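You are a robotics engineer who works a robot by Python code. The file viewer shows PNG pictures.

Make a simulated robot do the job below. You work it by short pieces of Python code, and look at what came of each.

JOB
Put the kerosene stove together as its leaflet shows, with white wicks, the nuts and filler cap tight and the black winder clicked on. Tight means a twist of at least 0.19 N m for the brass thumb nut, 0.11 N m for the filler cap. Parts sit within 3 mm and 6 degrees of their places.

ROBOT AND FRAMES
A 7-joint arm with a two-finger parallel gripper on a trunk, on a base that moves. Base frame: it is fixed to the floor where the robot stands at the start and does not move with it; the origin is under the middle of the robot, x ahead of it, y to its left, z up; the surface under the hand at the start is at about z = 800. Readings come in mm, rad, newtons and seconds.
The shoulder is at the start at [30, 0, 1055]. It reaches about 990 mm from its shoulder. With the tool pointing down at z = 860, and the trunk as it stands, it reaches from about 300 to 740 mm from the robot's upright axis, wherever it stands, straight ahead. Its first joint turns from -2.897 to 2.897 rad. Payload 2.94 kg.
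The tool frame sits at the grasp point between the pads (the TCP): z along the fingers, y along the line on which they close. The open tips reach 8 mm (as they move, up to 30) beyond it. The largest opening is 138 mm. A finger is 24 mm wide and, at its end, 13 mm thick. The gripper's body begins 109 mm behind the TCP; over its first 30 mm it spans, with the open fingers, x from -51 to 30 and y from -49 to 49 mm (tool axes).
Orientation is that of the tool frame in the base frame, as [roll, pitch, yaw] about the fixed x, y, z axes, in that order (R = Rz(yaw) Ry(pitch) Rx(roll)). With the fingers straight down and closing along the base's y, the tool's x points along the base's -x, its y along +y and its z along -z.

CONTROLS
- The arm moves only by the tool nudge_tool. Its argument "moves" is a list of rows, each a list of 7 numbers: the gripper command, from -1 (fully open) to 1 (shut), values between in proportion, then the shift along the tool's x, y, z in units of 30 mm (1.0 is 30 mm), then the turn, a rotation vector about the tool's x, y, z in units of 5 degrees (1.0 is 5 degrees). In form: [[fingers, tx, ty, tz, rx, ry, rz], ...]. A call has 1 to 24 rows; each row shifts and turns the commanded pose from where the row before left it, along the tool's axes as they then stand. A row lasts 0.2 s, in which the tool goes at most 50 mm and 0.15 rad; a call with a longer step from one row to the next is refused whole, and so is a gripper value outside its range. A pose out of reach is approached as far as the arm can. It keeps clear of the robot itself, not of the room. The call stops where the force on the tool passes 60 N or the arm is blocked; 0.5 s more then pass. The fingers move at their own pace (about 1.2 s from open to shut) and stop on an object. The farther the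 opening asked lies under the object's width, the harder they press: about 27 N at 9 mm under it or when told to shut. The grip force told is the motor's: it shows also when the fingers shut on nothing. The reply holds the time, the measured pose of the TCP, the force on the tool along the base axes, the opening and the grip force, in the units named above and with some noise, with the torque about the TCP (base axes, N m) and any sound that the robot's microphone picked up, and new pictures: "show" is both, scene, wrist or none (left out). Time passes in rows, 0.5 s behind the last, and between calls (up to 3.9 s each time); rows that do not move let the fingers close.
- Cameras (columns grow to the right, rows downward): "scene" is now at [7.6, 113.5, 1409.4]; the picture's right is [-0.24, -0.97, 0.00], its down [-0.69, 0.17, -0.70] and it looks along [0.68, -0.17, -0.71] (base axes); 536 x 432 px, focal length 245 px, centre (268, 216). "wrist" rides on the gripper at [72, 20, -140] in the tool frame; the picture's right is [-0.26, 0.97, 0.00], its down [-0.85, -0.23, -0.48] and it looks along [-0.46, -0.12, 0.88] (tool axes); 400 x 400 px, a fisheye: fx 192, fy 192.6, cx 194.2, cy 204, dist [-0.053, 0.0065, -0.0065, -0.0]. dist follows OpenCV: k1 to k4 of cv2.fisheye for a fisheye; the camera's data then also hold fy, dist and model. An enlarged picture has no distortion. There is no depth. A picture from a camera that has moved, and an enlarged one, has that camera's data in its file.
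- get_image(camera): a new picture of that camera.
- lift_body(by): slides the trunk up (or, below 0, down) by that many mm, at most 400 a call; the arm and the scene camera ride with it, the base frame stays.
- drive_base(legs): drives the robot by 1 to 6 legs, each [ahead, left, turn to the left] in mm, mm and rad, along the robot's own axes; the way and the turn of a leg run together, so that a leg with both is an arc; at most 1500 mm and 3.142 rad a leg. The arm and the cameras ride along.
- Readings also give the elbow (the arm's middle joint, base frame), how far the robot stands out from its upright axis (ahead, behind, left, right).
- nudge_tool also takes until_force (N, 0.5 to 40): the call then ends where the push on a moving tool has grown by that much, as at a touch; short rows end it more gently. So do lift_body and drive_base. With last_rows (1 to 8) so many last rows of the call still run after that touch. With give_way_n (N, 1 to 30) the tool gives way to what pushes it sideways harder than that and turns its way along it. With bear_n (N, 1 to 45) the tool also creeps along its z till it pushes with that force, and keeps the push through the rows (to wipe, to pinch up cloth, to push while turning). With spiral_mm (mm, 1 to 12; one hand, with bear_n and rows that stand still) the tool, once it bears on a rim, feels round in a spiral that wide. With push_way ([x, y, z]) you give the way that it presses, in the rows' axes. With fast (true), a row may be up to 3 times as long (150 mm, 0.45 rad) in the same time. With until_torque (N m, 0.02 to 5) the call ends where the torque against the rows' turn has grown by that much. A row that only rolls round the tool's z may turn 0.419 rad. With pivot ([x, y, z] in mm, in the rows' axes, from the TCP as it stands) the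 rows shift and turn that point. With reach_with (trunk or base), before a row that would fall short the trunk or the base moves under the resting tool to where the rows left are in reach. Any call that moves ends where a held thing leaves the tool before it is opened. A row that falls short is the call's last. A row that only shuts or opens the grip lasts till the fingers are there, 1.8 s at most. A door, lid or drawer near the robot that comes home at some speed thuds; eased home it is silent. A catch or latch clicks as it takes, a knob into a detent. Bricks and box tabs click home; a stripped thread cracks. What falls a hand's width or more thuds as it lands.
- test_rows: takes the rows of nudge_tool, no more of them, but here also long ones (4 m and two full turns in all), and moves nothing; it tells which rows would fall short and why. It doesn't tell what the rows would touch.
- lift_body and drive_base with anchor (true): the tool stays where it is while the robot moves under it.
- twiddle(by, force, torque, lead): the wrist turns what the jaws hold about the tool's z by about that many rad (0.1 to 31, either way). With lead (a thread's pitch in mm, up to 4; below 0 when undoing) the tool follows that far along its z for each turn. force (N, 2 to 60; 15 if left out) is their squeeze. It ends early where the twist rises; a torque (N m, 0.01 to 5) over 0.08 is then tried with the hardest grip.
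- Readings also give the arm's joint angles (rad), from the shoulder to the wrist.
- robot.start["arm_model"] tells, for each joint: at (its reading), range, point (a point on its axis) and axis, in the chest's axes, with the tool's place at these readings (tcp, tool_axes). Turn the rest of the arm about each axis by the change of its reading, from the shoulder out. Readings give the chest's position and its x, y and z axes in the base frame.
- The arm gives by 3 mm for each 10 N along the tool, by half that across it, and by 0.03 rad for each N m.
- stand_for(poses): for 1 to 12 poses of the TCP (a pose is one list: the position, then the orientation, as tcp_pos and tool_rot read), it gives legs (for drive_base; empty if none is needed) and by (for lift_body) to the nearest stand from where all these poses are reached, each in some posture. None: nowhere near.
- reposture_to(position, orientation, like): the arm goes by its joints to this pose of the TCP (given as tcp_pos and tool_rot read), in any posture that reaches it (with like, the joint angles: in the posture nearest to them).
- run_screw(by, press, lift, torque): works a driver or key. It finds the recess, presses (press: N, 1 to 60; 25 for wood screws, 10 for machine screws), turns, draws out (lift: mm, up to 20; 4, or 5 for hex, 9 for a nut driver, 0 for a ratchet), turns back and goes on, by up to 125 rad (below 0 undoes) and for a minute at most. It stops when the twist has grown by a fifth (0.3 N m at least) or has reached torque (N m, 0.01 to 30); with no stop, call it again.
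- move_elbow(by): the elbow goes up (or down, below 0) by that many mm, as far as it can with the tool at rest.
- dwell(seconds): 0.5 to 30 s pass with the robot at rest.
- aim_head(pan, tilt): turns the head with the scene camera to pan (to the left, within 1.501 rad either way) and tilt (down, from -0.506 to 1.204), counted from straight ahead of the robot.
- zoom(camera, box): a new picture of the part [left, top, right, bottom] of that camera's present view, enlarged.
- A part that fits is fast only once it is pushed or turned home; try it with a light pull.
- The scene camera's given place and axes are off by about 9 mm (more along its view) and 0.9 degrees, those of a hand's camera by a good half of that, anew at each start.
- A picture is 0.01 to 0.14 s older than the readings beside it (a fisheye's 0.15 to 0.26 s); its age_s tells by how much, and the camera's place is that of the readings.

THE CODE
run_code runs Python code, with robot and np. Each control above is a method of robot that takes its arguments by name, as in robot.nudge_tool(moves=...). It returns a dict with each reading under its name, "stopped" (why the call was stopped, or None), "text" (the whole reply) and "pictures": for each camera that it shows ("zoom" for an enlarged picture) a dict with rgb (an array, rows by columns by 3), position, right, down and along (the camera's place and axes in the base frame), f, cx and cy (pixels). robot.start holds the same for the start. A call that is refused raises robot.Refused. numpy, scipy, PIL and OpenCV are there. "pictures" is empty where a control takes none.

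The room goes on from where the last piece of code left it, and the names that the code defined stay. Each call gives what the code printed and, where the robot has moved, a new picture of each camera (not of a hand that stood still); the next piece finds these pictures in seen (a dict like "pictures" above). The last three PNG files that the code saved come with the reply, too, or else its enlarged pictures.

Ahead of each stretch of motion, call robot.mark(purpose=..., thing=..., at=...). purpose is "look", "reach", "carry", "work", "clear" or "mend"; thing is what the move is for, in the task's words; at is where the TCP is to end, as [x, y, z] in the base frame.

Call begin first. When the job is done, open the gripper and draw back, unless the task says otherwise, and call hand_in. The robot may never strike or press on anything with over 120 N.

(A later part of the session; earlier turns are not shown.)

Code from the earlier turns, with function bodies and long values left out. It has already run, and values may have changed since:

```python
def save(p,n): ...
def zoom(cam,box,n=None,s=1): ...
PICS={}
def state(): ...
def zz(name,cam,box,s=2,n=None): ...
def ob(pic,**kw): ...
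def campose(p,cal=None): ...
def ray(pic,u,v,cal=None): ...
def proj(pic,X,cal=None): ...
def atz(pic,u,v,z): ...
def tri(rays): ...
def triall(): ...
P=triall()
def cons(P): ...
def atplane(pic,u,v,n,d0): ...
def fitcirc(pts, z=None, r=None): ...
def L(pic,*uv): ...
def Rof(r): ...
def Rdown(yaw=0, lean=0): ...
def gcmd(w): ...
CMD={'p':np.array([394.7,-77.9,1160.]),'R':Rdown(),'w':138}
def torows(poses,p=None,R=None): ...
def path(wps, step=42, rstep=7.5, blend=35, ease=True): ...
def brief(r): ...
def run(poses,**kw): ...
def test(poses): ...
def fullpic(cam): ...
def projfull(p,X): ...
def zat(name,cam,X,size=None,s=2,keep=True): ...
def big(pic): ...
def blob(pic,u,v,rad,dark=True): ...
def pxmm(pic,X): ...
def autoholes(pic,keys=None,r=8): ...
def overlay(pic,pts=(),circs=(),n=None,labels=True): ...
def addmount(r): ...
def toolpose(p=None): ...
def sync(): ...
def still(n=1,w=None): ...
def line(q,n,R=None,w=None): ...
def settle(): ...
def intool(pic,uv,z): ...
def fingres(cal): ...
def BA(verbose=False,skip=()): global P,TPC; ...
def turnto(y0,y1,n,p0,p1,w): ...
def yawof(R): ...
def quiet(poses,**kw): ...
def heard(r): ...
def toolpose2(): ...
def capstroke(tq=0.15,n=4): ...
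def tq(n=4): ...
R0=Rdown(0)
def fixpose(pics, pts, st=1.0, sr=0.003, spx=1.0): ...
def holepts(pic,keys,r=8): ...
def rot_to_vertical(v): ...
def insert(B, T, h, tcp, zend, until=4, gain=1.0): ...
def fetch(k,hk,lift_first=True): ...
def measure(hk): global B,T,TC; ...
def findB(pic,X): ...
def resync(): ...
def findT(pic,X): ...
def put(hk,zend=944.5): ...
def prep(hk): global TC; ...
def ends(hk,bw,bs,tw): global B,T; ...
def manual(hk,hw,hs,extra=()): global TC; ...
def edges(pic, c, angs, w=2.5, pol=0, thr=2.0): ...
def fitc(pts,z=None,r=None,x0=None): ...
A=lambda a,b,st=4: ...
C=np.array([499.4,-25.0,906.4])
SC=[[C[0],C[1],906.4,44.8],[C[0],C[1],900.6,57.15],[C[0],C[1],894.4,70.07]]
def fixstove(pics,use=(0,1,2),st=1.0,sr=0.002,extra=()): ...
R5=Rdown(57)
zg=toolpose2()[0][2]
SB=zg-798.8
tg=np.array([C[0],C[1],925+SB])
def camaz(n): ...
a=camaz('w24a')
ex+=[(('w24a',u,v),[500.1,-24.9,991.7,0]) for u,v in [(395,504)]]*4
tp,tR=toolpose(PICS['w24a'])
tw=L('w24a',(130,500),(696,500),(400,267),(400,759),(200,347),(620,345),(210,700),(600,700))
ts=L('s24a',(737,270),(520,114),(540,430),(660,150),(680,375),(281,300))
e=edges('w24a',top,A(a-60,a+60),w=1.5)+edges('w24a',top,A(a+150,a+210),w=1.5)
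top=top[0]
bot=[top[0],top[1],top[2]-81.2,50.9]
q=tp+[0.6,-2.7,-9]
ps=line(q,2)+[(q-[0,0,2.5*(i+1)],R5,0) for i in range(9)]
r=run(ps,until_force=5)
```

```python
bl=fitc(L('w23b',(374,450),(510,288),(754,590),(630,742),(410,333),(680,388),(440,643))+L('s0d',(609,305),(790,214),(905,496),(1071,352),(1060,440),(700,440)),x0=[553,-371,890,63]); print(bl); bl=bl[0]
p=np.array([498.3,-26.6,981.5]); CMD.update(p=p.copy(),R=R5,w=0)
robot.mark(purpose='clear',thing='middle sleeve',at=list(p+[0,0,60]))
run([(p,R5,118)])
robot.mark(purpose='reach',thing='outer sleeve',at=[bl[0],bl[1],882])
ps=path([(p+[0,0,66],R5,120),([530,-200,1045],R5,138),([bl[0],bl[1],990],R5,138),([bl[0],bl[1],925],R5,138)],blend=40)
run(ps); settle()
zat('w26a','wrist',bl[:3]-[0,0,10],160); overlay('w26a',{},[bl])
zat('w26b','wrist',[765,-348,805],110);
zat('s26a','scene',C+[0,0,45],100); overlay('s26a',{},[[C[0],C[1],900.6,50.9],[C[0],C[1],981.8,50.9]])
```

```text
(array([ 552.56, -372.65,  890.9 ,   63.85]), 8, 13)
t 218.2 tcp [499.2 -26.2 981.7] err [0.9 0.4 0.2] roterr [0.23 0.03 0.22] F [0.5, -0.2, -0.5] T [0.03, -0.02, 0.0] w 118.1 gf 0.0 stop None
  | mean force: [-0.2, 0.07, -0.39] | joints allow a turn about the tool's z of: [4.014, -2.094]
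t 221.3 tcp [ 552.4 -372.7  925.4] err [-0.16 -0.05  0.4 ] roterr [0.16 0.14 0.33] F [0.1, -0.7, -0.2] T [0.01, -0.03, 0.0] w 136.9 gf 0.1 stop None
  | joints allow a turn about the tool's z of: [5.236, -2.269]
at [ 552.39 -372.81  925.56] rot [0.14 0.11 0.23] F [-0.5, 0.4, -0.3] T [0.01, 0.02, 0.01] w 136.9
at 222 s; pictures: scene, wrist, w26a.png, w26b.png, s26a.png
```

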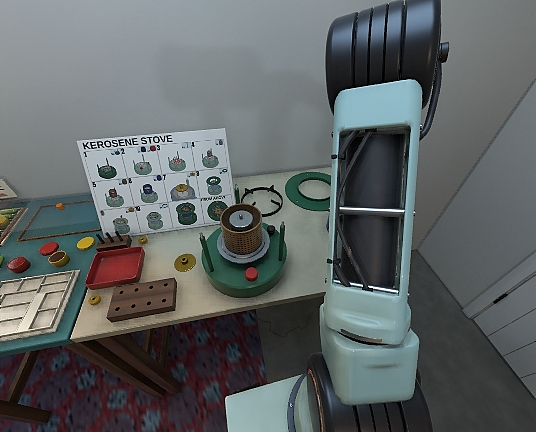

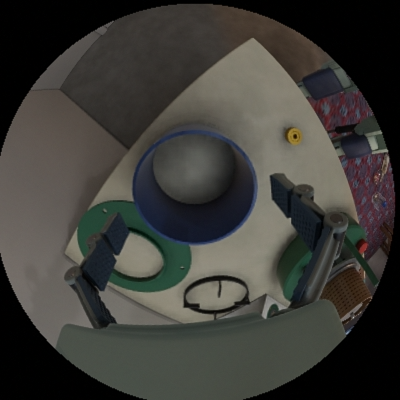

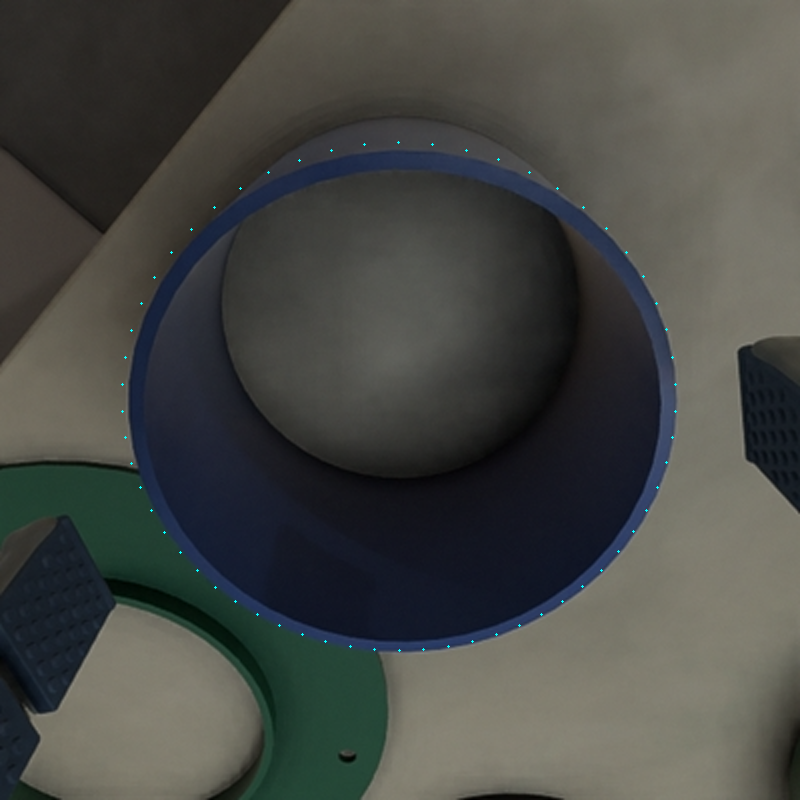

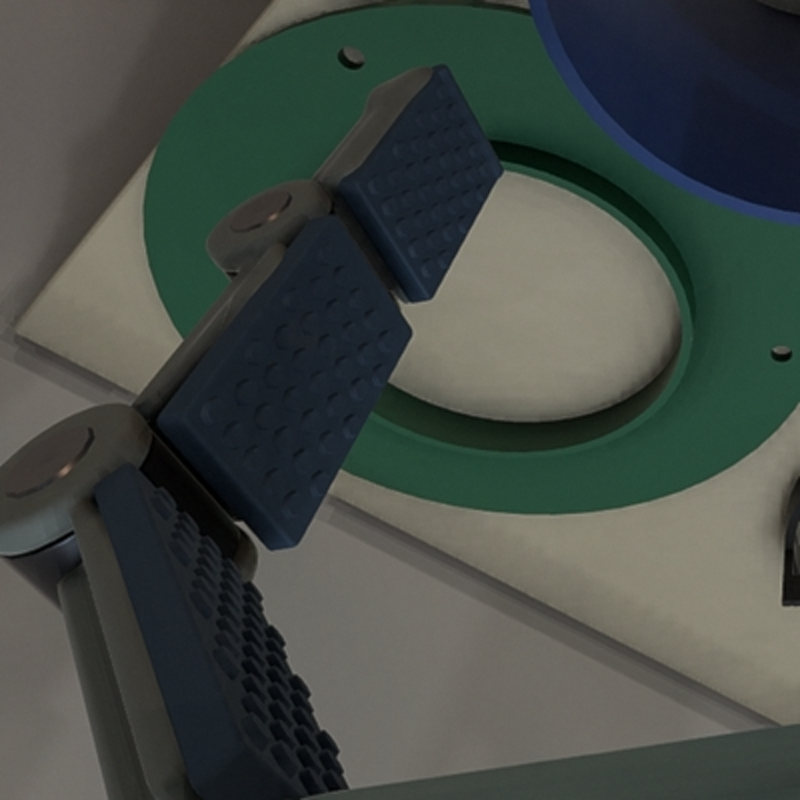

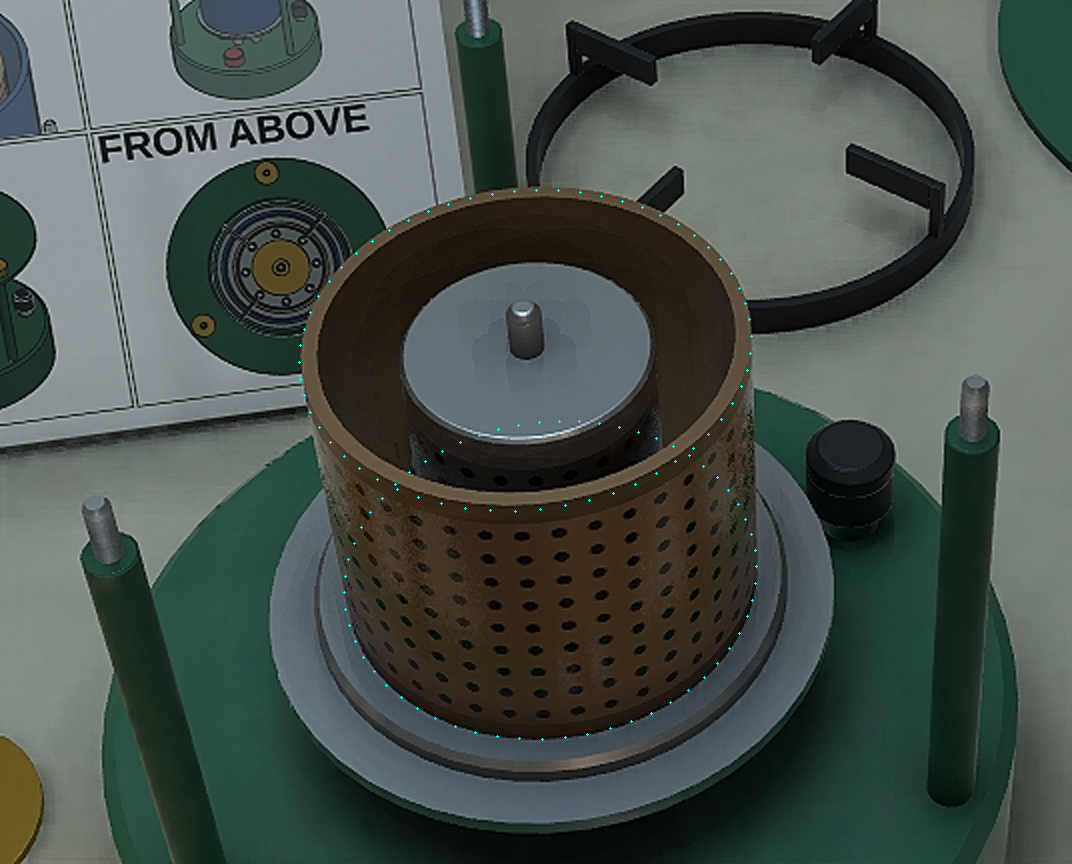

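```python
for z in (889,891,893):
    o=fitcirc(L('w26a',(128,405),(676,400),(402,150),(402,652),(210,222),(597,222),(210,577),(597,578)),z=z)[0]
    i=fitcirc(L('w26a',(144,405),(661,400),(402,169),(402,641)),z=z)[0]; print(o,i)
print('bottom inner',fitcirc(L('w26a',(222,305),(580,305),(400,478),(275,428),(527,428)),z=798.7)[0],'bottom outer',fitcirc(L('w26a',(400,116),(310,138),(490,138)),z=798.7,r=63)[0])
print(toolpose()[0])
```

```text
[ 553.21 -370.7   889.     64.1 ] [ 553.3  -370.78  889.     60.51]
[ 552.51 -371.36  891.     63.35] [ 552.6  -371.43  891.     59.8 ]
[ 551.8  -372.01  893.     62.61] [ 551.89 -372.08  893.     59.09]
bottom inner [ 552.7  -371.4   798.7    59.76] bottom outer [ 552.88 -371.79  798.7    63.  ]
[ 552.39 -372.81  925.56]
at 222 s; pictures: none, as the robot has not moved
```

```python
sync()
q=np.array([552.6,-371.4,880.])
r=run(line(q+[0,0,24],1,R=R5)+[(q+[0,0,24-6*(i+1)],R5,138) for i in range(4)],until_force=4)
if not r['stopped']:
    r=run(still(1,0)); zg=toolpose2()[0][2]; SB=zg-798.8; print(SB)
    robot.mark(purpose='carry',thing='outer sleeve',at=[C[0],C[1],894.4+SB])
    tg=np.array([C[0],C[1],915+SB])
    ps=path([(q+[0,0,100],R5,None),([535,-240,1104],R5,None),([C[0]+0.5,C[1]-3,1110],R5,None),(tg+[0,0,60],R5,None),(tg,R5,None)],blend=30)
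    if r['grip_width']>120:
        run(ps[:-3]); ps=ps[-3:]
        settle()
        zat('w27a','wrist',C+[0,0,60],170); zat('s27a','scene',C+[0,0,75],110)
        tp=toolpose()[0]
        for n in ('w27a','s27a'): overlay(n,{},SC[2:]+[[C[0],C[1],tp[2]-SB,63.3],[C[0],C[1],tp[2]-SB+92.3,63.3]])
```

```text
t 224.1 tcp [ 553.9 -371.8  880.1] err [ 1.3 -0.4  0.1] roterr [ 0.05  0.08 -0.13] F [-0.4, 0.1, -0.2] T [-0.01, 0.0, -0.02] w 136.9 gf 0.1 stop None
  | joints allow a turn about the tool's z of: [5.236, -2.269]
t 225.2 tcp [ 552.5 -371.1  879. ] err [-0.1  0.3 -1. ] roterr [ 0.11  0.17 -0.24] F [0.7, 0.7, 0.2] T [0.03, 0.02, 0.01] w 125.5 gf 26.9 stop None
  | mean force: [-0.01, 0.15, 0.42] | joints allow a turn about the tool's z of: [5.236, -2.269]
80.76753274873317
t 228.2 tcp [ 499.3  -27.7 1083.6] err [-0.38 -1.04 -1.41] roterr [ 0.05  0.08 -0.24] F [0.0, 0.0, -1.0] T [-0.03, 0.0, 0.0] w 125.5 gf 26.7 stop None
  | joints allow a turn about the tool's z of: [3.84, -2.094]
at [ 500.38  -29.23 1083.4 ] rot [ 0.14  0.18 -0.14] F [0.8, -1.0, -2.9] T [-0.02, 0.02, -0.01] w 125.5
at 229 s; pictures: scene, wrist, w27a.png, s27a.png
```

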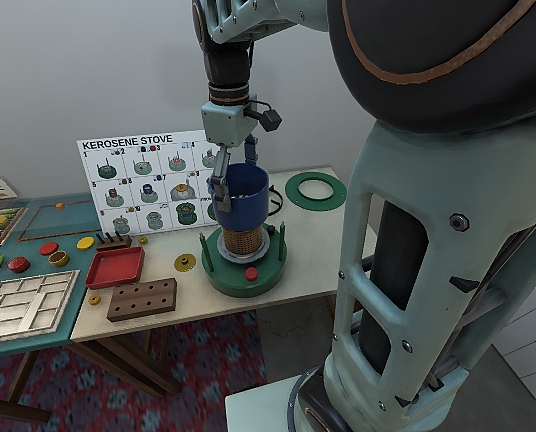

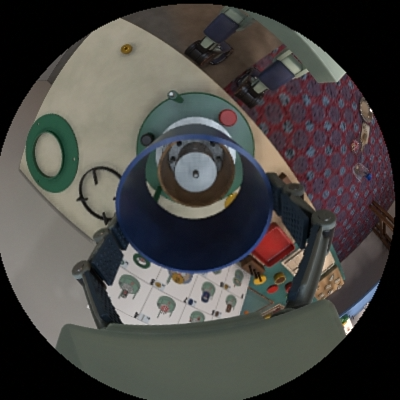

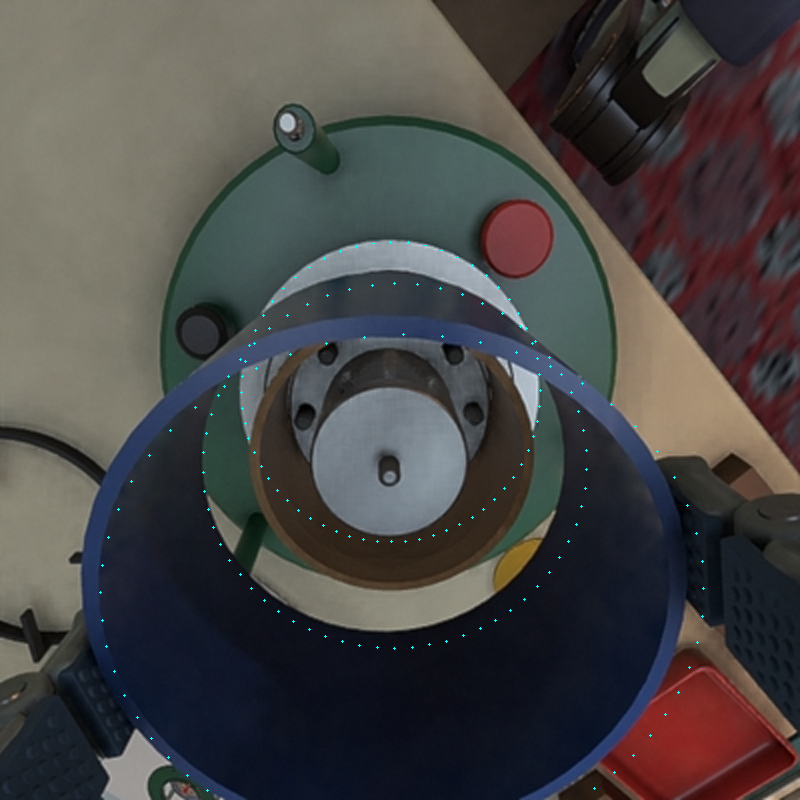

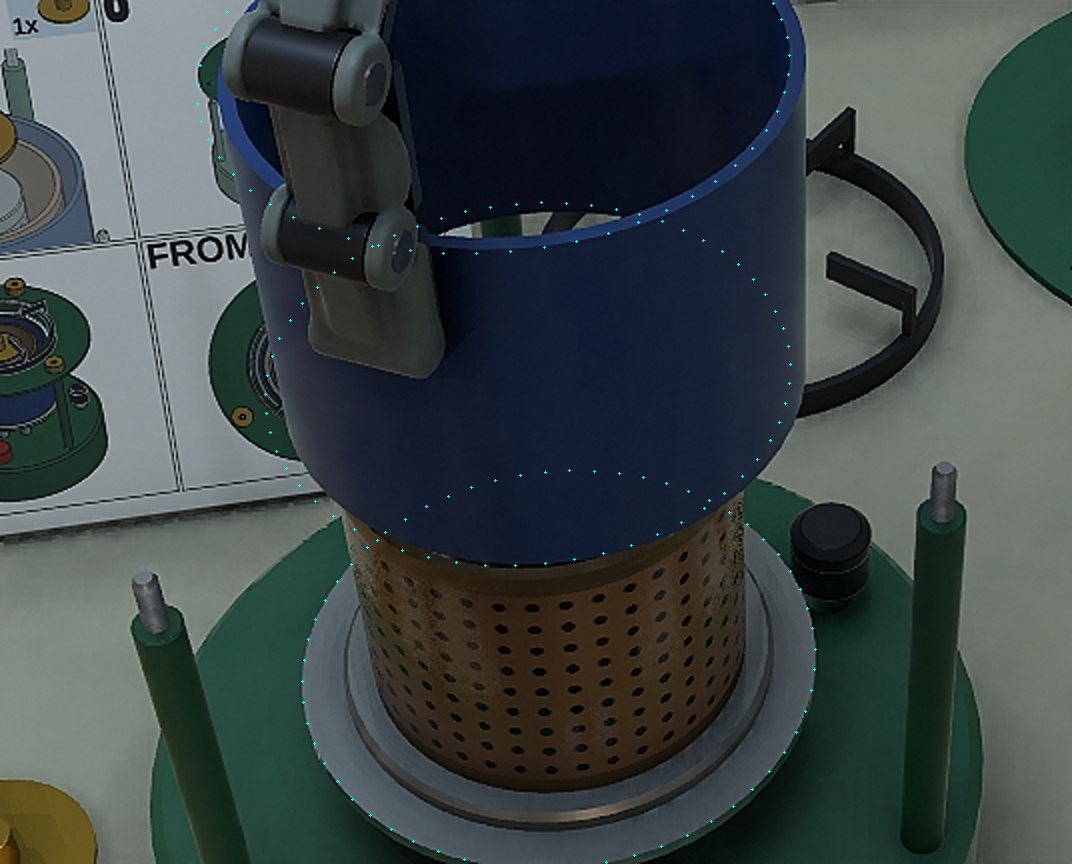

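```python
a=camaz('w27a')
ex=[(e,SC[2]) for e in edges('w27a',SC[2],A(a-55,a+55,3),w=3,pol=1)]
ex+=[(('w27a',389,476),[500.1,-24.9,991.7,0])]*4
fixstove(['w27a'],use=(),extra=ex,st=1.3)
tp,tR=toolpose(PICS['w27a']); zb=tp[2]-SB; print(tp,zb)
b1=fitcirc(L('w27a',(202,455),(565,455),(384,631),(260,585),(505,585)),z=zb)[0]
b2=fitc(edges('s27a',[C[0],C[1]-3.5,zb,63.3],A(110,250),w=3),z=zb,r=63.3,x0=[C[0],C[1]-3.5,zb,63.3])
t1=fitcirc(L('w27a',(82,570),(686,570),(384,315),(160,397),(610,397)),z=zb+92.3)[0]
print(b1,b2,t1)
CMD['p']=tp.copy(); d=C[:2]-(b1[:2]+b2[0][:2])/2; print(d)
q=np.r_[tp[:2]+d,907+SB]
run(path([(np.r_[q[:2],tp[2]-14],R5,None),(q,R5,None)],step=30,blend=8)); settle()
zat('s27b','scene',C+[0,0,35],100); overlay('s27b',{},SC[2:]+[[C[0],C[1],907,63.3],[C[0],C[1],907+92.3,63.3]])
zat('w27b','wrist',C+[0,0,60],170); overlay('w27b',{},SC[2:]+[[C[0],C[1],907,63.3],[C[0],C[1],907+92.3,63.3],[C[0],C[1],981.8,50.9]])
```

```text
fix w27a [-0.1   2.41  0.98] [-0.21 -0.01  0.01] in 40 41
[ 500.29  -27.34 1084.21] 1003.4424404160432
[ 498.97  -28.73 1003.44   59.45] (array([ 498.19,  -28.44, 1003.44,   63.3 ]), 18, 35) [ 498.64  -28.56 1095.74   62.64]
[0.82 3.58]
t 230.1 tcp [500.8 -22.3 987.9] err [-0.3   1.45  0.13] roterr [ 0.11  0.17 -0.24] F [0.1, 0.0, -2.2] T [-0.01, -0.01, 0.01] w 125.5 gf 27.3 stop None
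  | joints allow a turn about the tool's z of: [4.887, -2.094]
at [500.42 -22.87 987.84] rot [ 0.02  0.14 -0.18] F [-0.1, -0.3, -1.1] T [-0.03, 0.01, 0.02] w 125.5
at 231 s; pictures: scene, wrist, s27b.png, w27b.png
```

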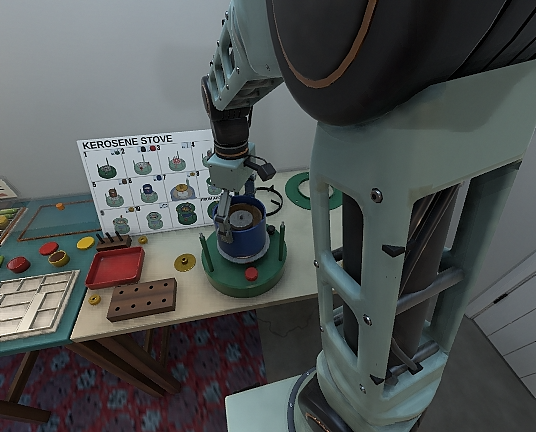

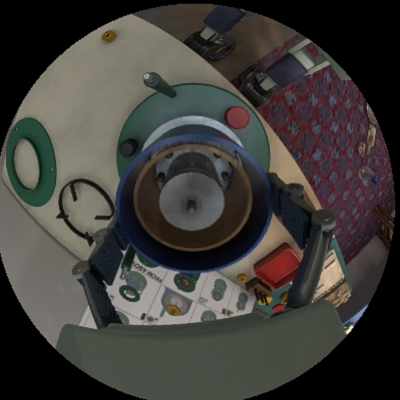

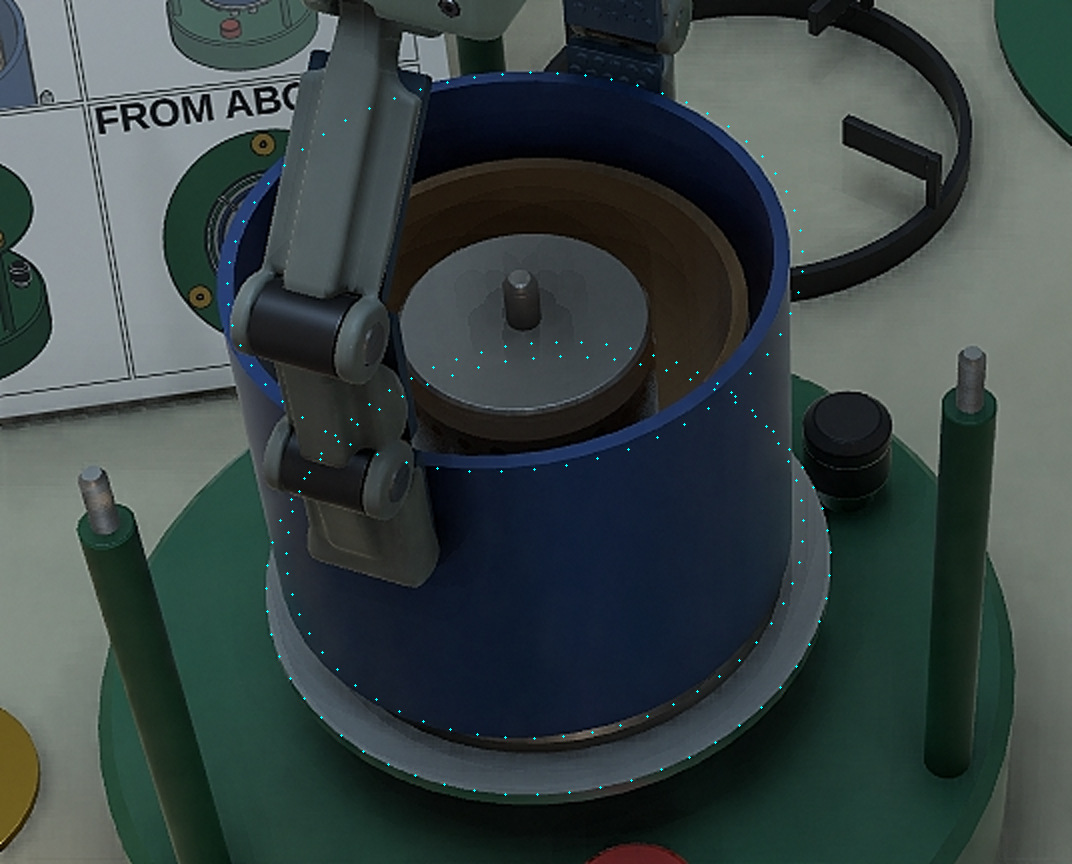

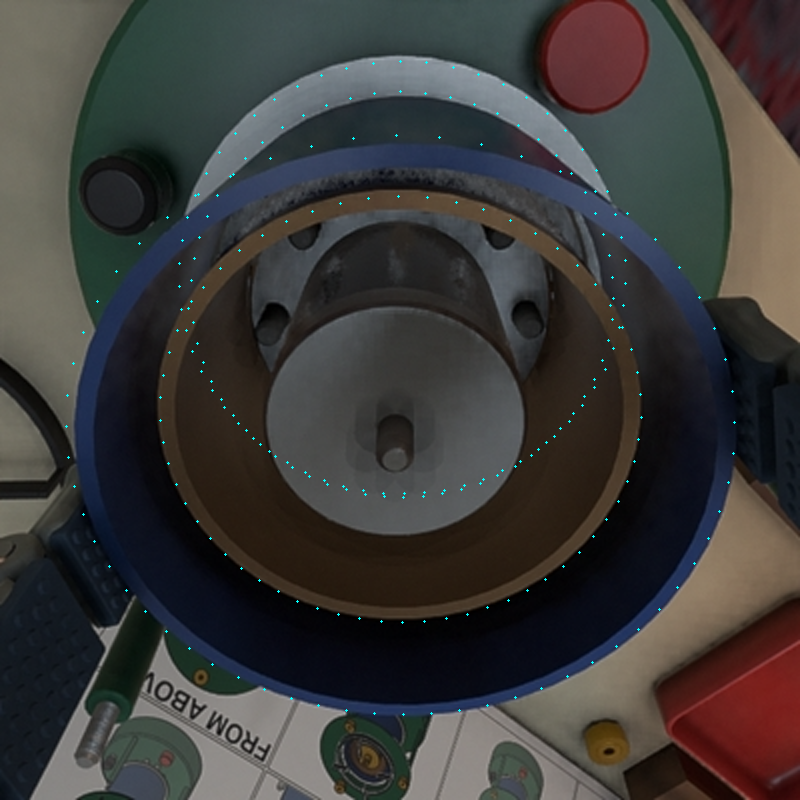

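```python
b2=fitc(edges('s27b',[C[0],C[1]+2,907,63.3],A(110,250),w=2.5),z=907,x0=[C[0],C[1]+2,907,63.3]); print(b2)
t2=fitc(edges('s27b',[C[0],C[1]+2,999.3,63.3],A(-100,30),w=2.5),z=999.3,r=63,x0=[C[0],C[1]+2,999.3,63.3]); print(t2)
q=CMD['p']+[0.1,-2.0,-3]
ps=line(q,1)+[(q-[0,0,2.5*(i+1)],R5,0) for i in range(7)]
r=run(ps,until_force=5); print(toolpose2()[0],toolpose2()[0][2]-SB)
zat('s28a','scene',C+[0,0,35],100); overlay('s28a',{},[[C[0],C[1],894.4,63],[C[0],C[1],894.4+92.3,63]])
```

```text
(array([499.72, -22.56, 907.  ,  62.99]), 17, 34)
(array([500.59, -22.71, 999.3 ,  63.  ]), 24, 28)
t 232.5 tcp [500.7 -24.9 976. ] err [-0.5   0.85  8.73] roterr [ 0.15  0.01 -0.24] F [-1.4, -0.1, -0.2] T [-0.03, -0.07, 0.0] w 125.5 gf 26.3 stop stopped in row 7: the force on the tool changed by as much as was asked; the commanded pose now lies on the row's line, as far along as the tool got
  | joints allow a turn about the tool's z of: [4.014, -2.094] | stopped in row 7: the force on the tool changed by as much as was asked; the commanded pose now lies on the row's line, as far along as the tool got
[500.51 -25.04 975.95] 895.1795058989929
at 232 s; pictures: scene, wrist, s28a.png
```

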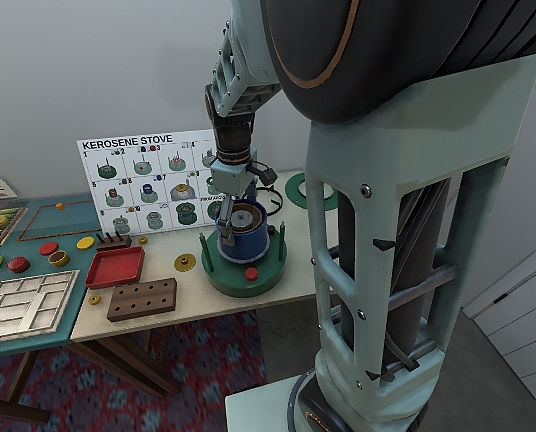

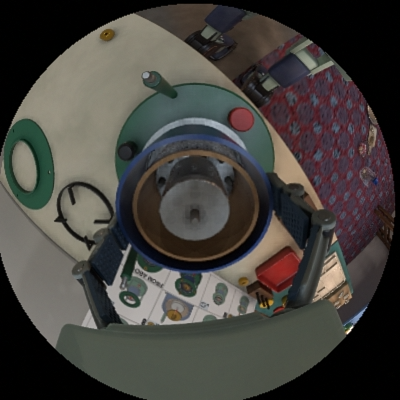

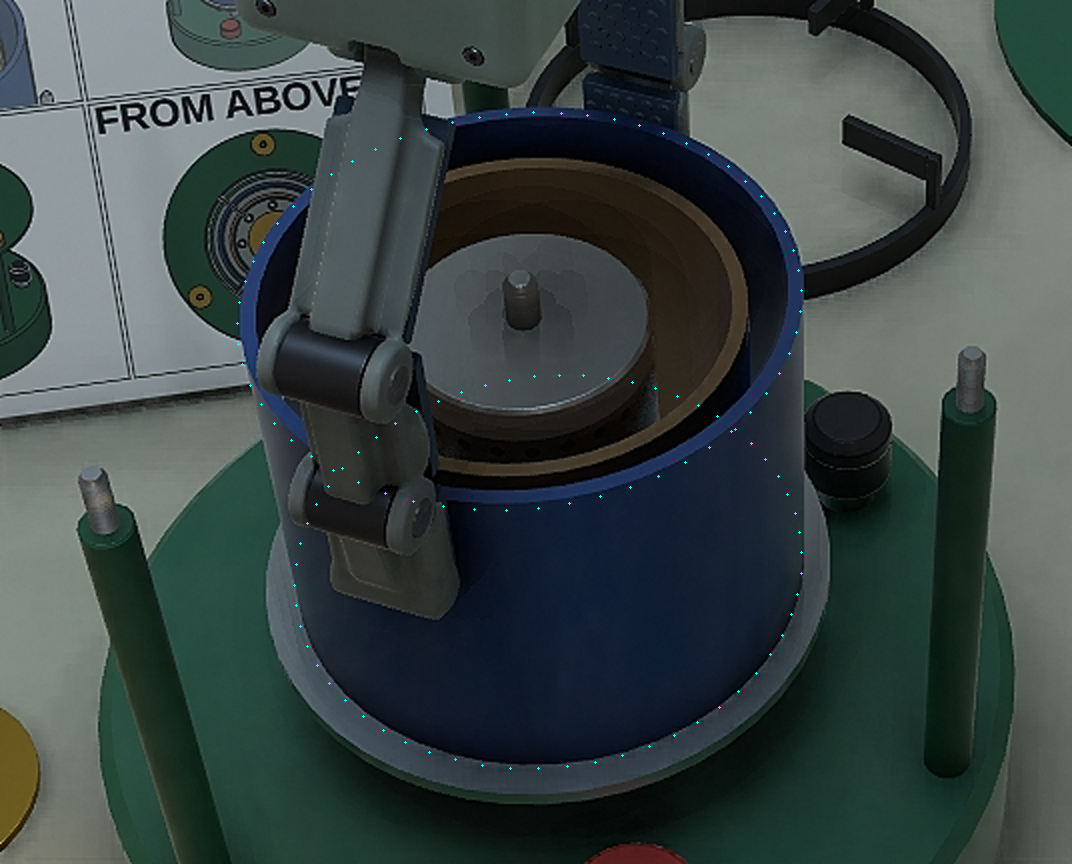

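```python
p=toolpose2()[0]; CMD.update(p=p.copy(),R=R5,w=0)
robot.mark(purpose='clear',thing='outer sleeve',at=list(p+[0,0,60]))
run([(p,R5,138)])
sp=P['spr']
robot.mark(purpose='reach',thing='brass flame spreader',at=[sp[0],sp[1],833])
ps=path([(p+[0,0,78],R5,138),([530,120,1062],Rdown(15),70),([sp[0],sp[1]+2,985],R0,36),([sp[0],sp[1],865],R0,32)],blend=35)
run(ps); settle()
zat('w29a','wrist',sp-[0,0,5],80); overlay('w29a',P)
zat('s29a','scene',C+[0,0,55],100); overlay('s29a',{},[[C[0],C[1],894.4,63],[C[0],C[1],894.4+92.3,63]])
zat('s29b','scene',sp); overlay('s29b',P)
```

```text
t 233.1 tcp [501.  -25.9 976. ] err [ 0.49 -0.86  0.05] roterr [ 0.21  0.11 -0.24] F [0.8, 0.7, -0.3] T [-0.01, 0.0, 0.01] w 137.9 gf 0.0 stop None
  | mean force: [-0.05, -0.16, -0.22] | joints allow a turn about the tool's z of: [4.014, -2.094]
t 236.3 tcp [539.5 145.4 863. ] err [ 2.05 -2.56 -2.  ] roterr [-0.09  0.17 -0.09] F [-0.5, -0.5, 0.3] T [-0.03, 0.02, -0.03] w 32.2 gf 0.2 stop None
  | joints allow a turn about the tool's z of: [3.316, -4.363]
at [539.12 146.07 863.65] rot [-0.06  0.17 -0.14] F [0.3, -0.5, 0.1] T [0.03, 0.01, -0.01] w 32.2
at 237 s; pictures: scene, wrist, w29a.png, s29a.png, s29b.png
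```

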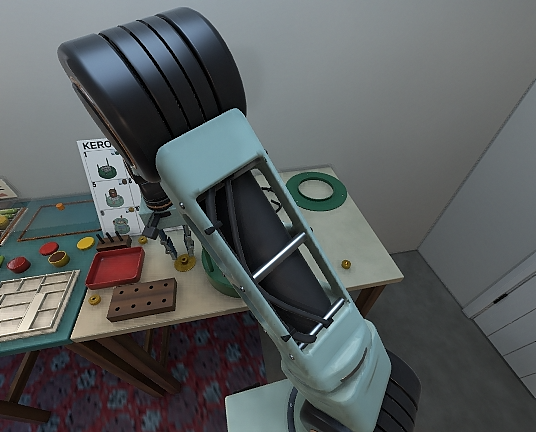

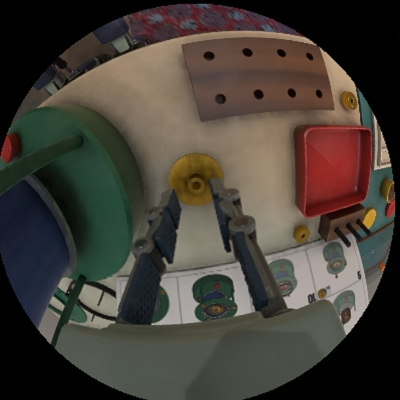

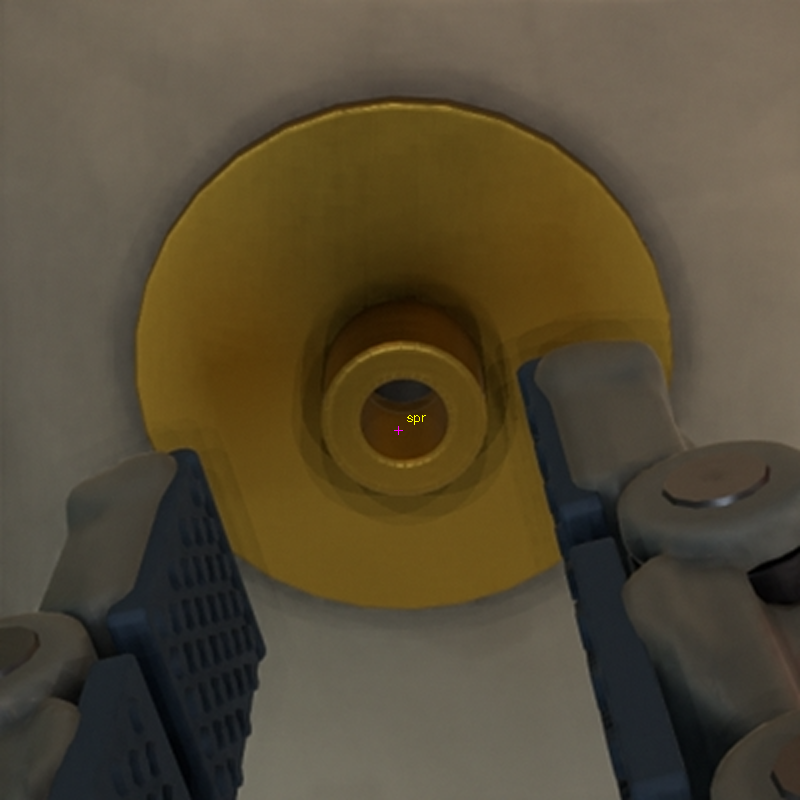

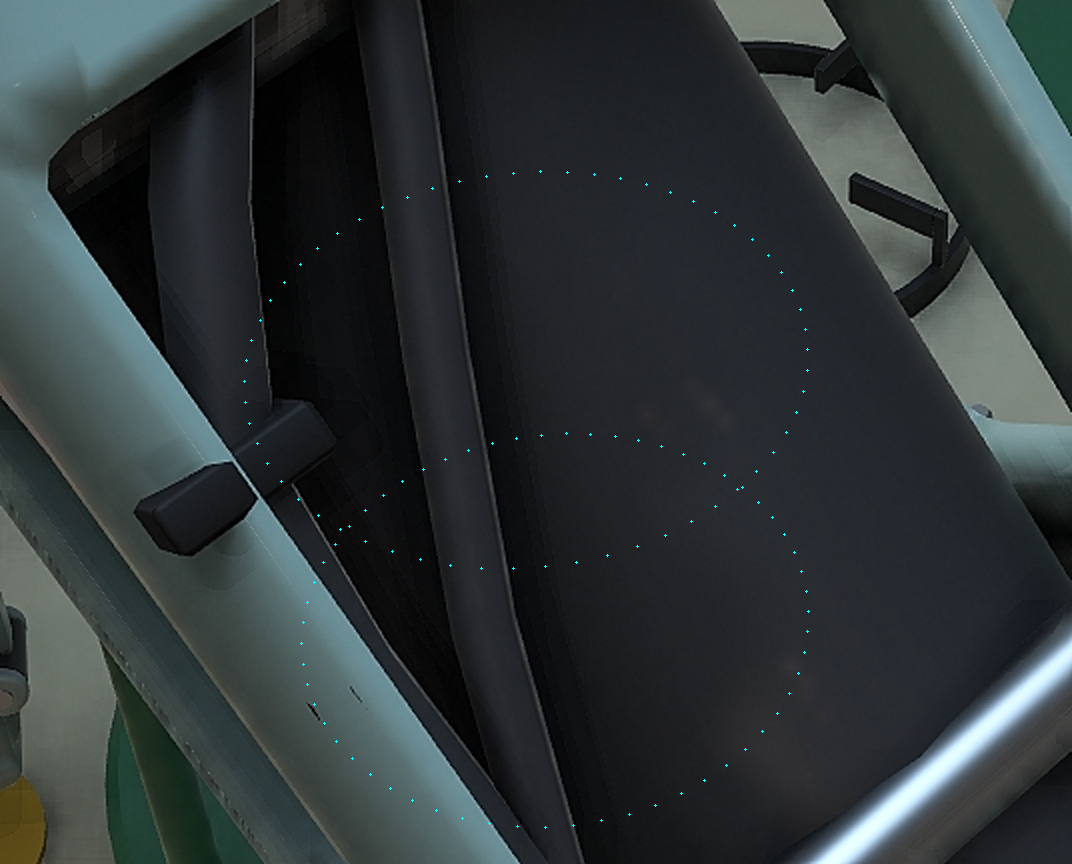

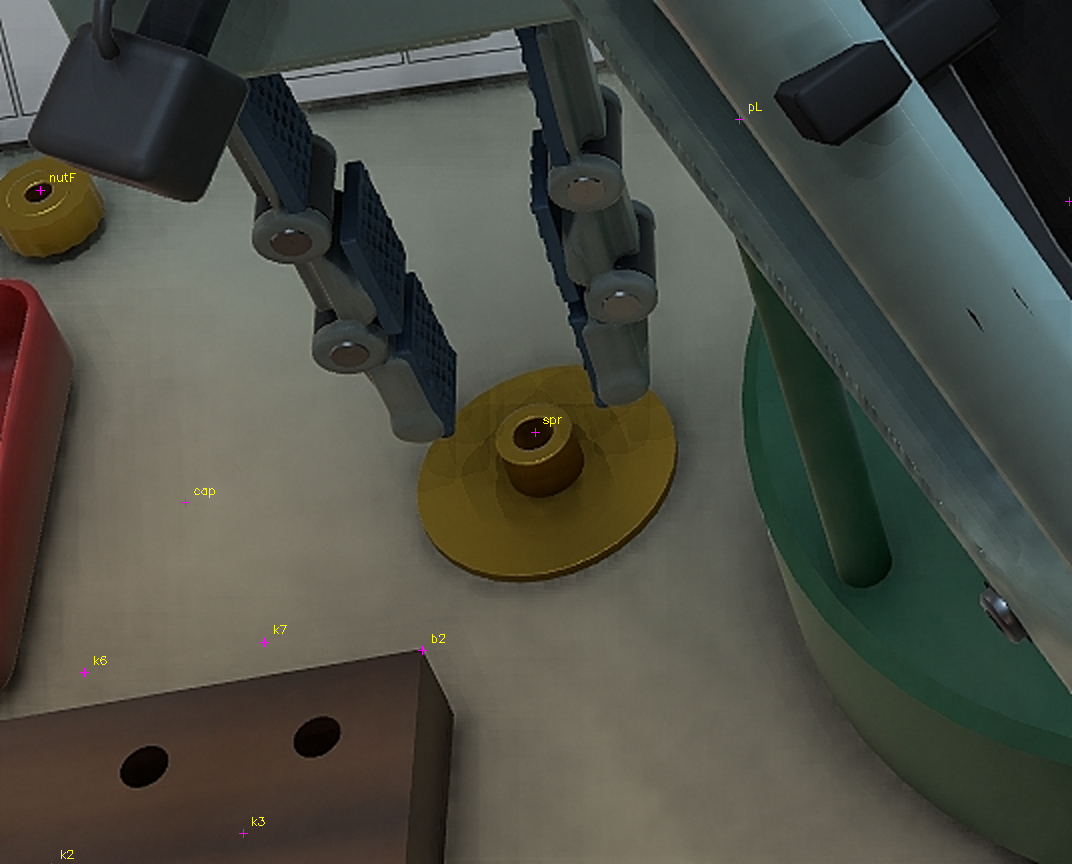

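```python
for z in (814,815.7): print(fitcirc(L('w29a',(322,420),(487,418),(404,341),(404,497)),z=z)[0],fitcirc(L('w29a',(360,422),(449,420),(404,379),(404,463)),z=z)[0])
for z in (800,802): print(fitcirc(L('w29a',(137,355),(671,345),(403,100),(403,609)),z=z)[0])
hub=fitcirc(L('w29a',(322,420),(487,418),(404,341),(404,497)),z=815.2)[0]
sync()
q=np.r_[hub[:2],833.3]
run(path([(q,R0,30)],step=16))
r=run(still(1,0)); zg=toolpose2()[0][2]; SB=zg-799.7; print(SB)
zat('w30a','wrist',sp,67)
robot.mark(purpose='carry',thing='brass flame spreader',at=[C[0],C[1],978+SB])
STUD=np.array([500.1,-24.9,991.7])
tg=np.array([STUD[0],STUD[1],STUD[2]+SB+9])
ps=path([(q+[2,3,150],R0,None),([528,110,1060],R0,None),([502,-15,1060],R0,None),(tg,R0,None)],blend=35)
if r['grip_width']>14:
    run(ps); settle()
    zat('w31a','wrist',STUD,130); zat('w31b','wrist',STUD+[0,0,20],67); zat('s31a','scene',STUD)
    for n in ('w31a','s31a'): overlay(n,dict(stud=STUD),[[C[0]+.5,C[1],981.8,50.9],[C[0]+1,C[1],987.3,63]])
```

```text
[537.27 148.74 814.     9.13] [537.36 148.72 814.     4.93]
[536.57 148.91 815.7    9.05] [536.66 148.89 815.7    4.88]
[537.08 148.79 800.    31.19]
[536.32 148.98 802.    30.88]
t 237.8 tcp [538.1 149.6 832.1] err [ 1.32  0.74 -1.2 ] roterr [-0.15  0.29 -0.03] F [0.9, -0.2, -0.7] T [0.02, 0.03, 0.02] w 30.8 gf 0.0 stop None
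  | joints allow a turn about the tool's z of: [3.316, -4.363]
t 238.6 tcp [537.4 151.5 832.1] err [ 0.62  2.64 -1.2 ] roterr [-0.44 -0.17 -0.15] F [-0.5, -0.2, 0.5] T [-0.01, 0.02, 0.03] w 16.9 gf 26.9 stop None
  | mean force: [0.12, -0.21, -0.11] | joints allow a turn about the tool's z of: [3.316, -4.363]
32.828550087461736
t 241.2 tcp [ 499.6  -22.7 1034.1] err [-0.5   2.2   0.57] roterr [ 0.09 -0.   -0.09] F [1.1, 0.4, -0.9] T [0.02, 0.01, -0.04] w 16.9 gf 27.1 stop None
  | joints allow a turn about the tool's z of: [2.793, -3.142]
at [ 499.18  -22.33 1034.28] rot [ 0.05  0.04 -0.07] F [-0.9, 0.4, -1.3] T [0.04, -0.01, 0.0] w 16.9
at 242 s; pictures: scene, wrist, w31b.png, w31a.png, s31a.png
```

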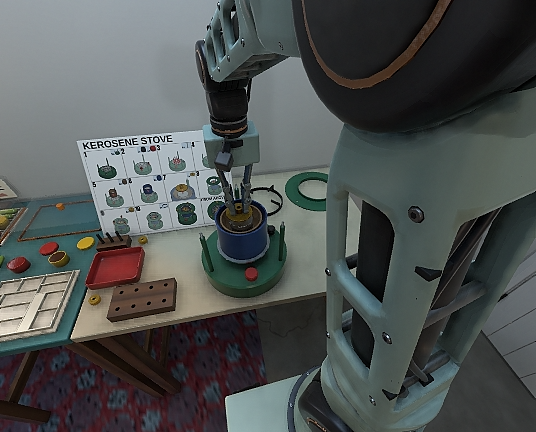

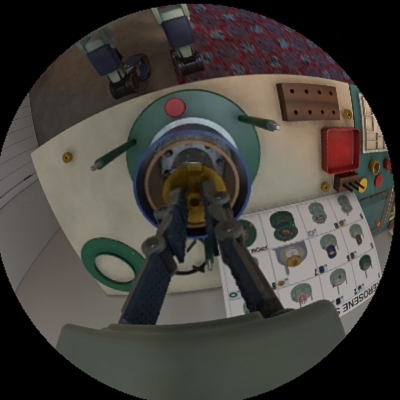

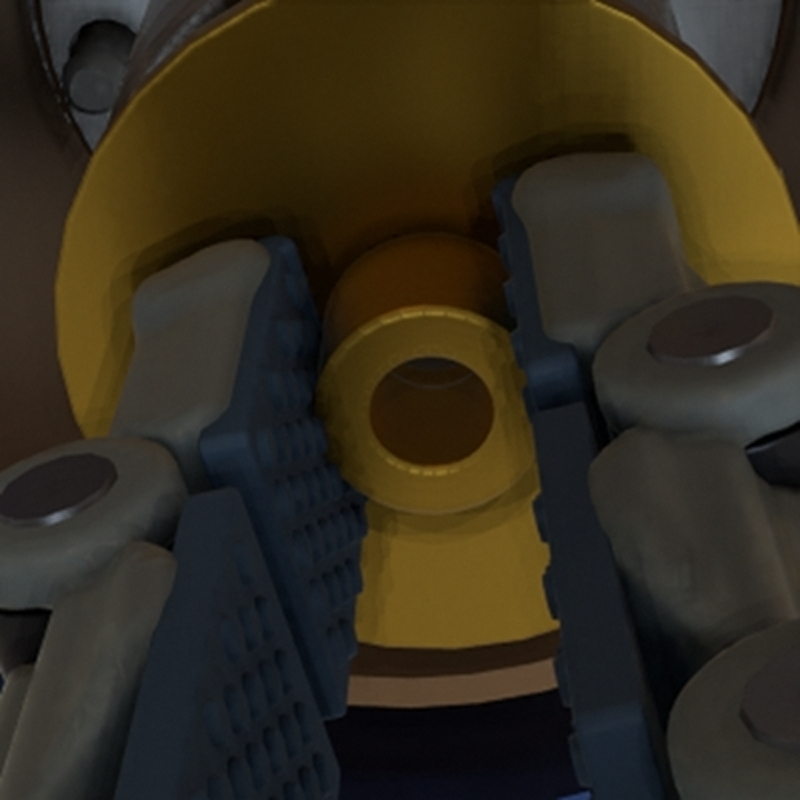

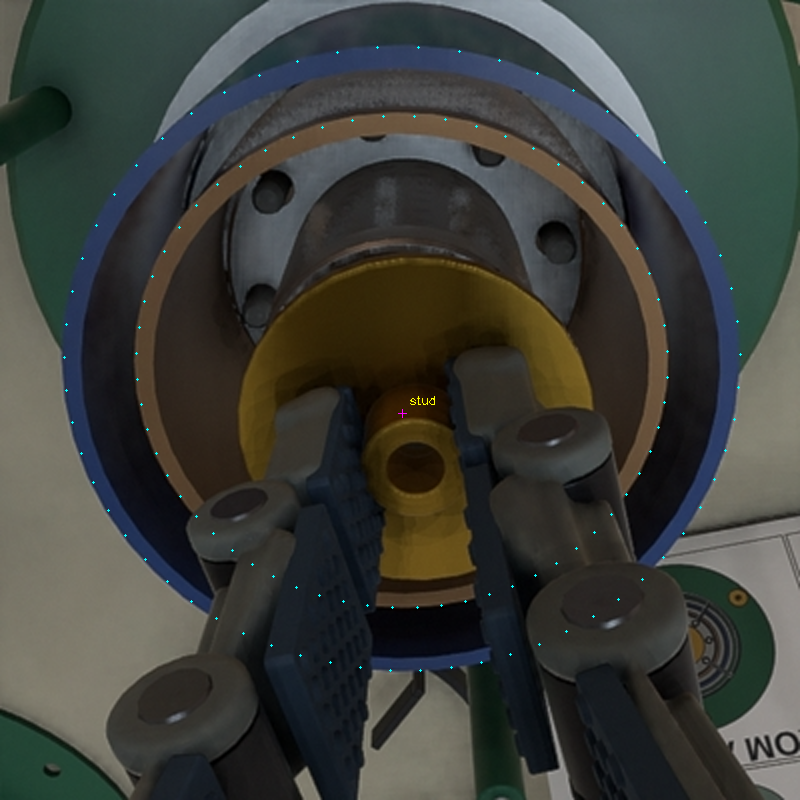

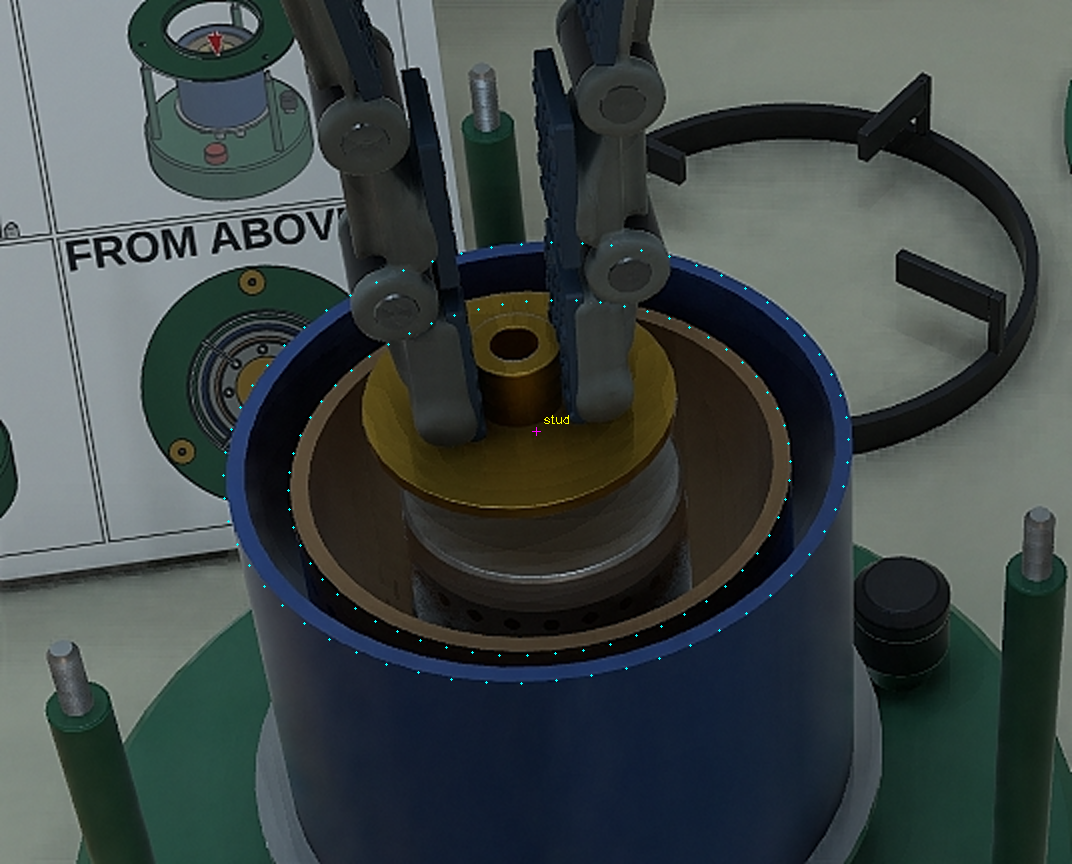

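```python
a=camaz('w27b')
ex=[(e,SC[2]) for e in edges('w27b',SC[2],A(a-55,a+55,3),w=3,pol=1)]+[(('w27b',395,458),[500.1,-24.9,991.7,0])]*4
fixstove(['w27b'],use=(),extra=ex,st=1.3)
b0=[C[0]+.5,C[1],982.3,47.1]
BR=fitc(edges('w27b',b0,A(0,360),w=1.8,pol=-1)+edges('s26a',b0,A(0,360),w=1.8,pol=-1),x0=b0); print(BR); BR=BR[0]
ex=[(e,BR) for e in edges('w31a',BR,A(90,270,3),w=2,pol=-1)]+[(e,SC[2]) for e in edges('w31a',SC[2],A(120,240,3),w=2,pol=1)]
fixstove(['w31a','w31b'],use=(),extra=ex,st=1.2)
tp,tR=toolpose(PICS['w31a']); print(tp)
Hb=tri([ray('w31b',432,411),ray('s31a',514,344)]); print(Hb, tp[2]-SB+15.5)
print(fitc(edges('w31a',[499,-22.5,tp[2]-SB+2.5,31],A(110,250),w=2),z=tp[2]-SB+2.5,r=30.9,x0=[499,-22.5,1003,31]),fitc(edges('s31a',[499,-22.5,tp[2]-SB,31],A(110,250),w=2),z=tp[2]-SB,r=31,x0=[499,-22.5,1003,31]))
print('stud in scene',atz('s28a',519,279,991.7),atz('s23b',515,245,991.7))
```

```text
fix w27b [0.58 1.38 1.15] [-0.    0.01  0.  ] in 41 41
(array([498.81, -25.14, 983.98,  47.01]), 163, 169)
fix w31a [-0.35 -0.33  0.03] [ 0.01 -0.14 -0.  ] in 62 72
[ 499.17  -22.66 1034.48]
(array([ 499.06,  -22.38, 1017.08]), [np.float64(0.10456214103163032), np.float64(0.10456214103166335)]) 1017.1524206447018
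(array([ 498.86,  -22.16, 1004.15,   30.9 ]), 30, 34) (array([ 500.43,  -22.57, 1001.65,   31.  ]), 32, 35)
stud in scene [499.79 -25.05 991.7 ] [500.19 -25.1  991.7 ]
at 242 s; pictures: none, as the robot has not moved
```

```python
CMD['p']=tp.copy()
q=tp+[0.7,-2.6,-6]
ps=line(q,2)+[(q-[0,0,2.5*(i+1)],R0,0) for i in range(10)]
r=run(ps,until_force=4); print(toolpose2()[0],toolpose2()[0][2]-SB)
zat('w32b','wrist',STUD,67); zat('s32a','scene',STUD)
```

```text
t 244.3 tcp [ 498.9  -26.2 1013.1] err [-0.97 -0.94  9.62] roterr [-0.02  0.   -0.09] F [0.5, 0.3, 1.1] T [-0.01, -0.02, -0.01] w 16.9 gf 26.8 stop stopped in row 10: the force on the tool changed by as much as was asked; the commanded pose now lies on the row's line, as far along as the tool got
  | joints allow a turn about the tool's z of: [2.967, -3.142] | stopped in row 10: the force on the tool changed by as much as was asked; the commanded pose now lies on the row's line, as far along as the tool got
[ 499.82  -25.55 1012.61] 979.7774805970412
at 244 s; pictures: scene, wrist, w32b.png, s32a.png
```

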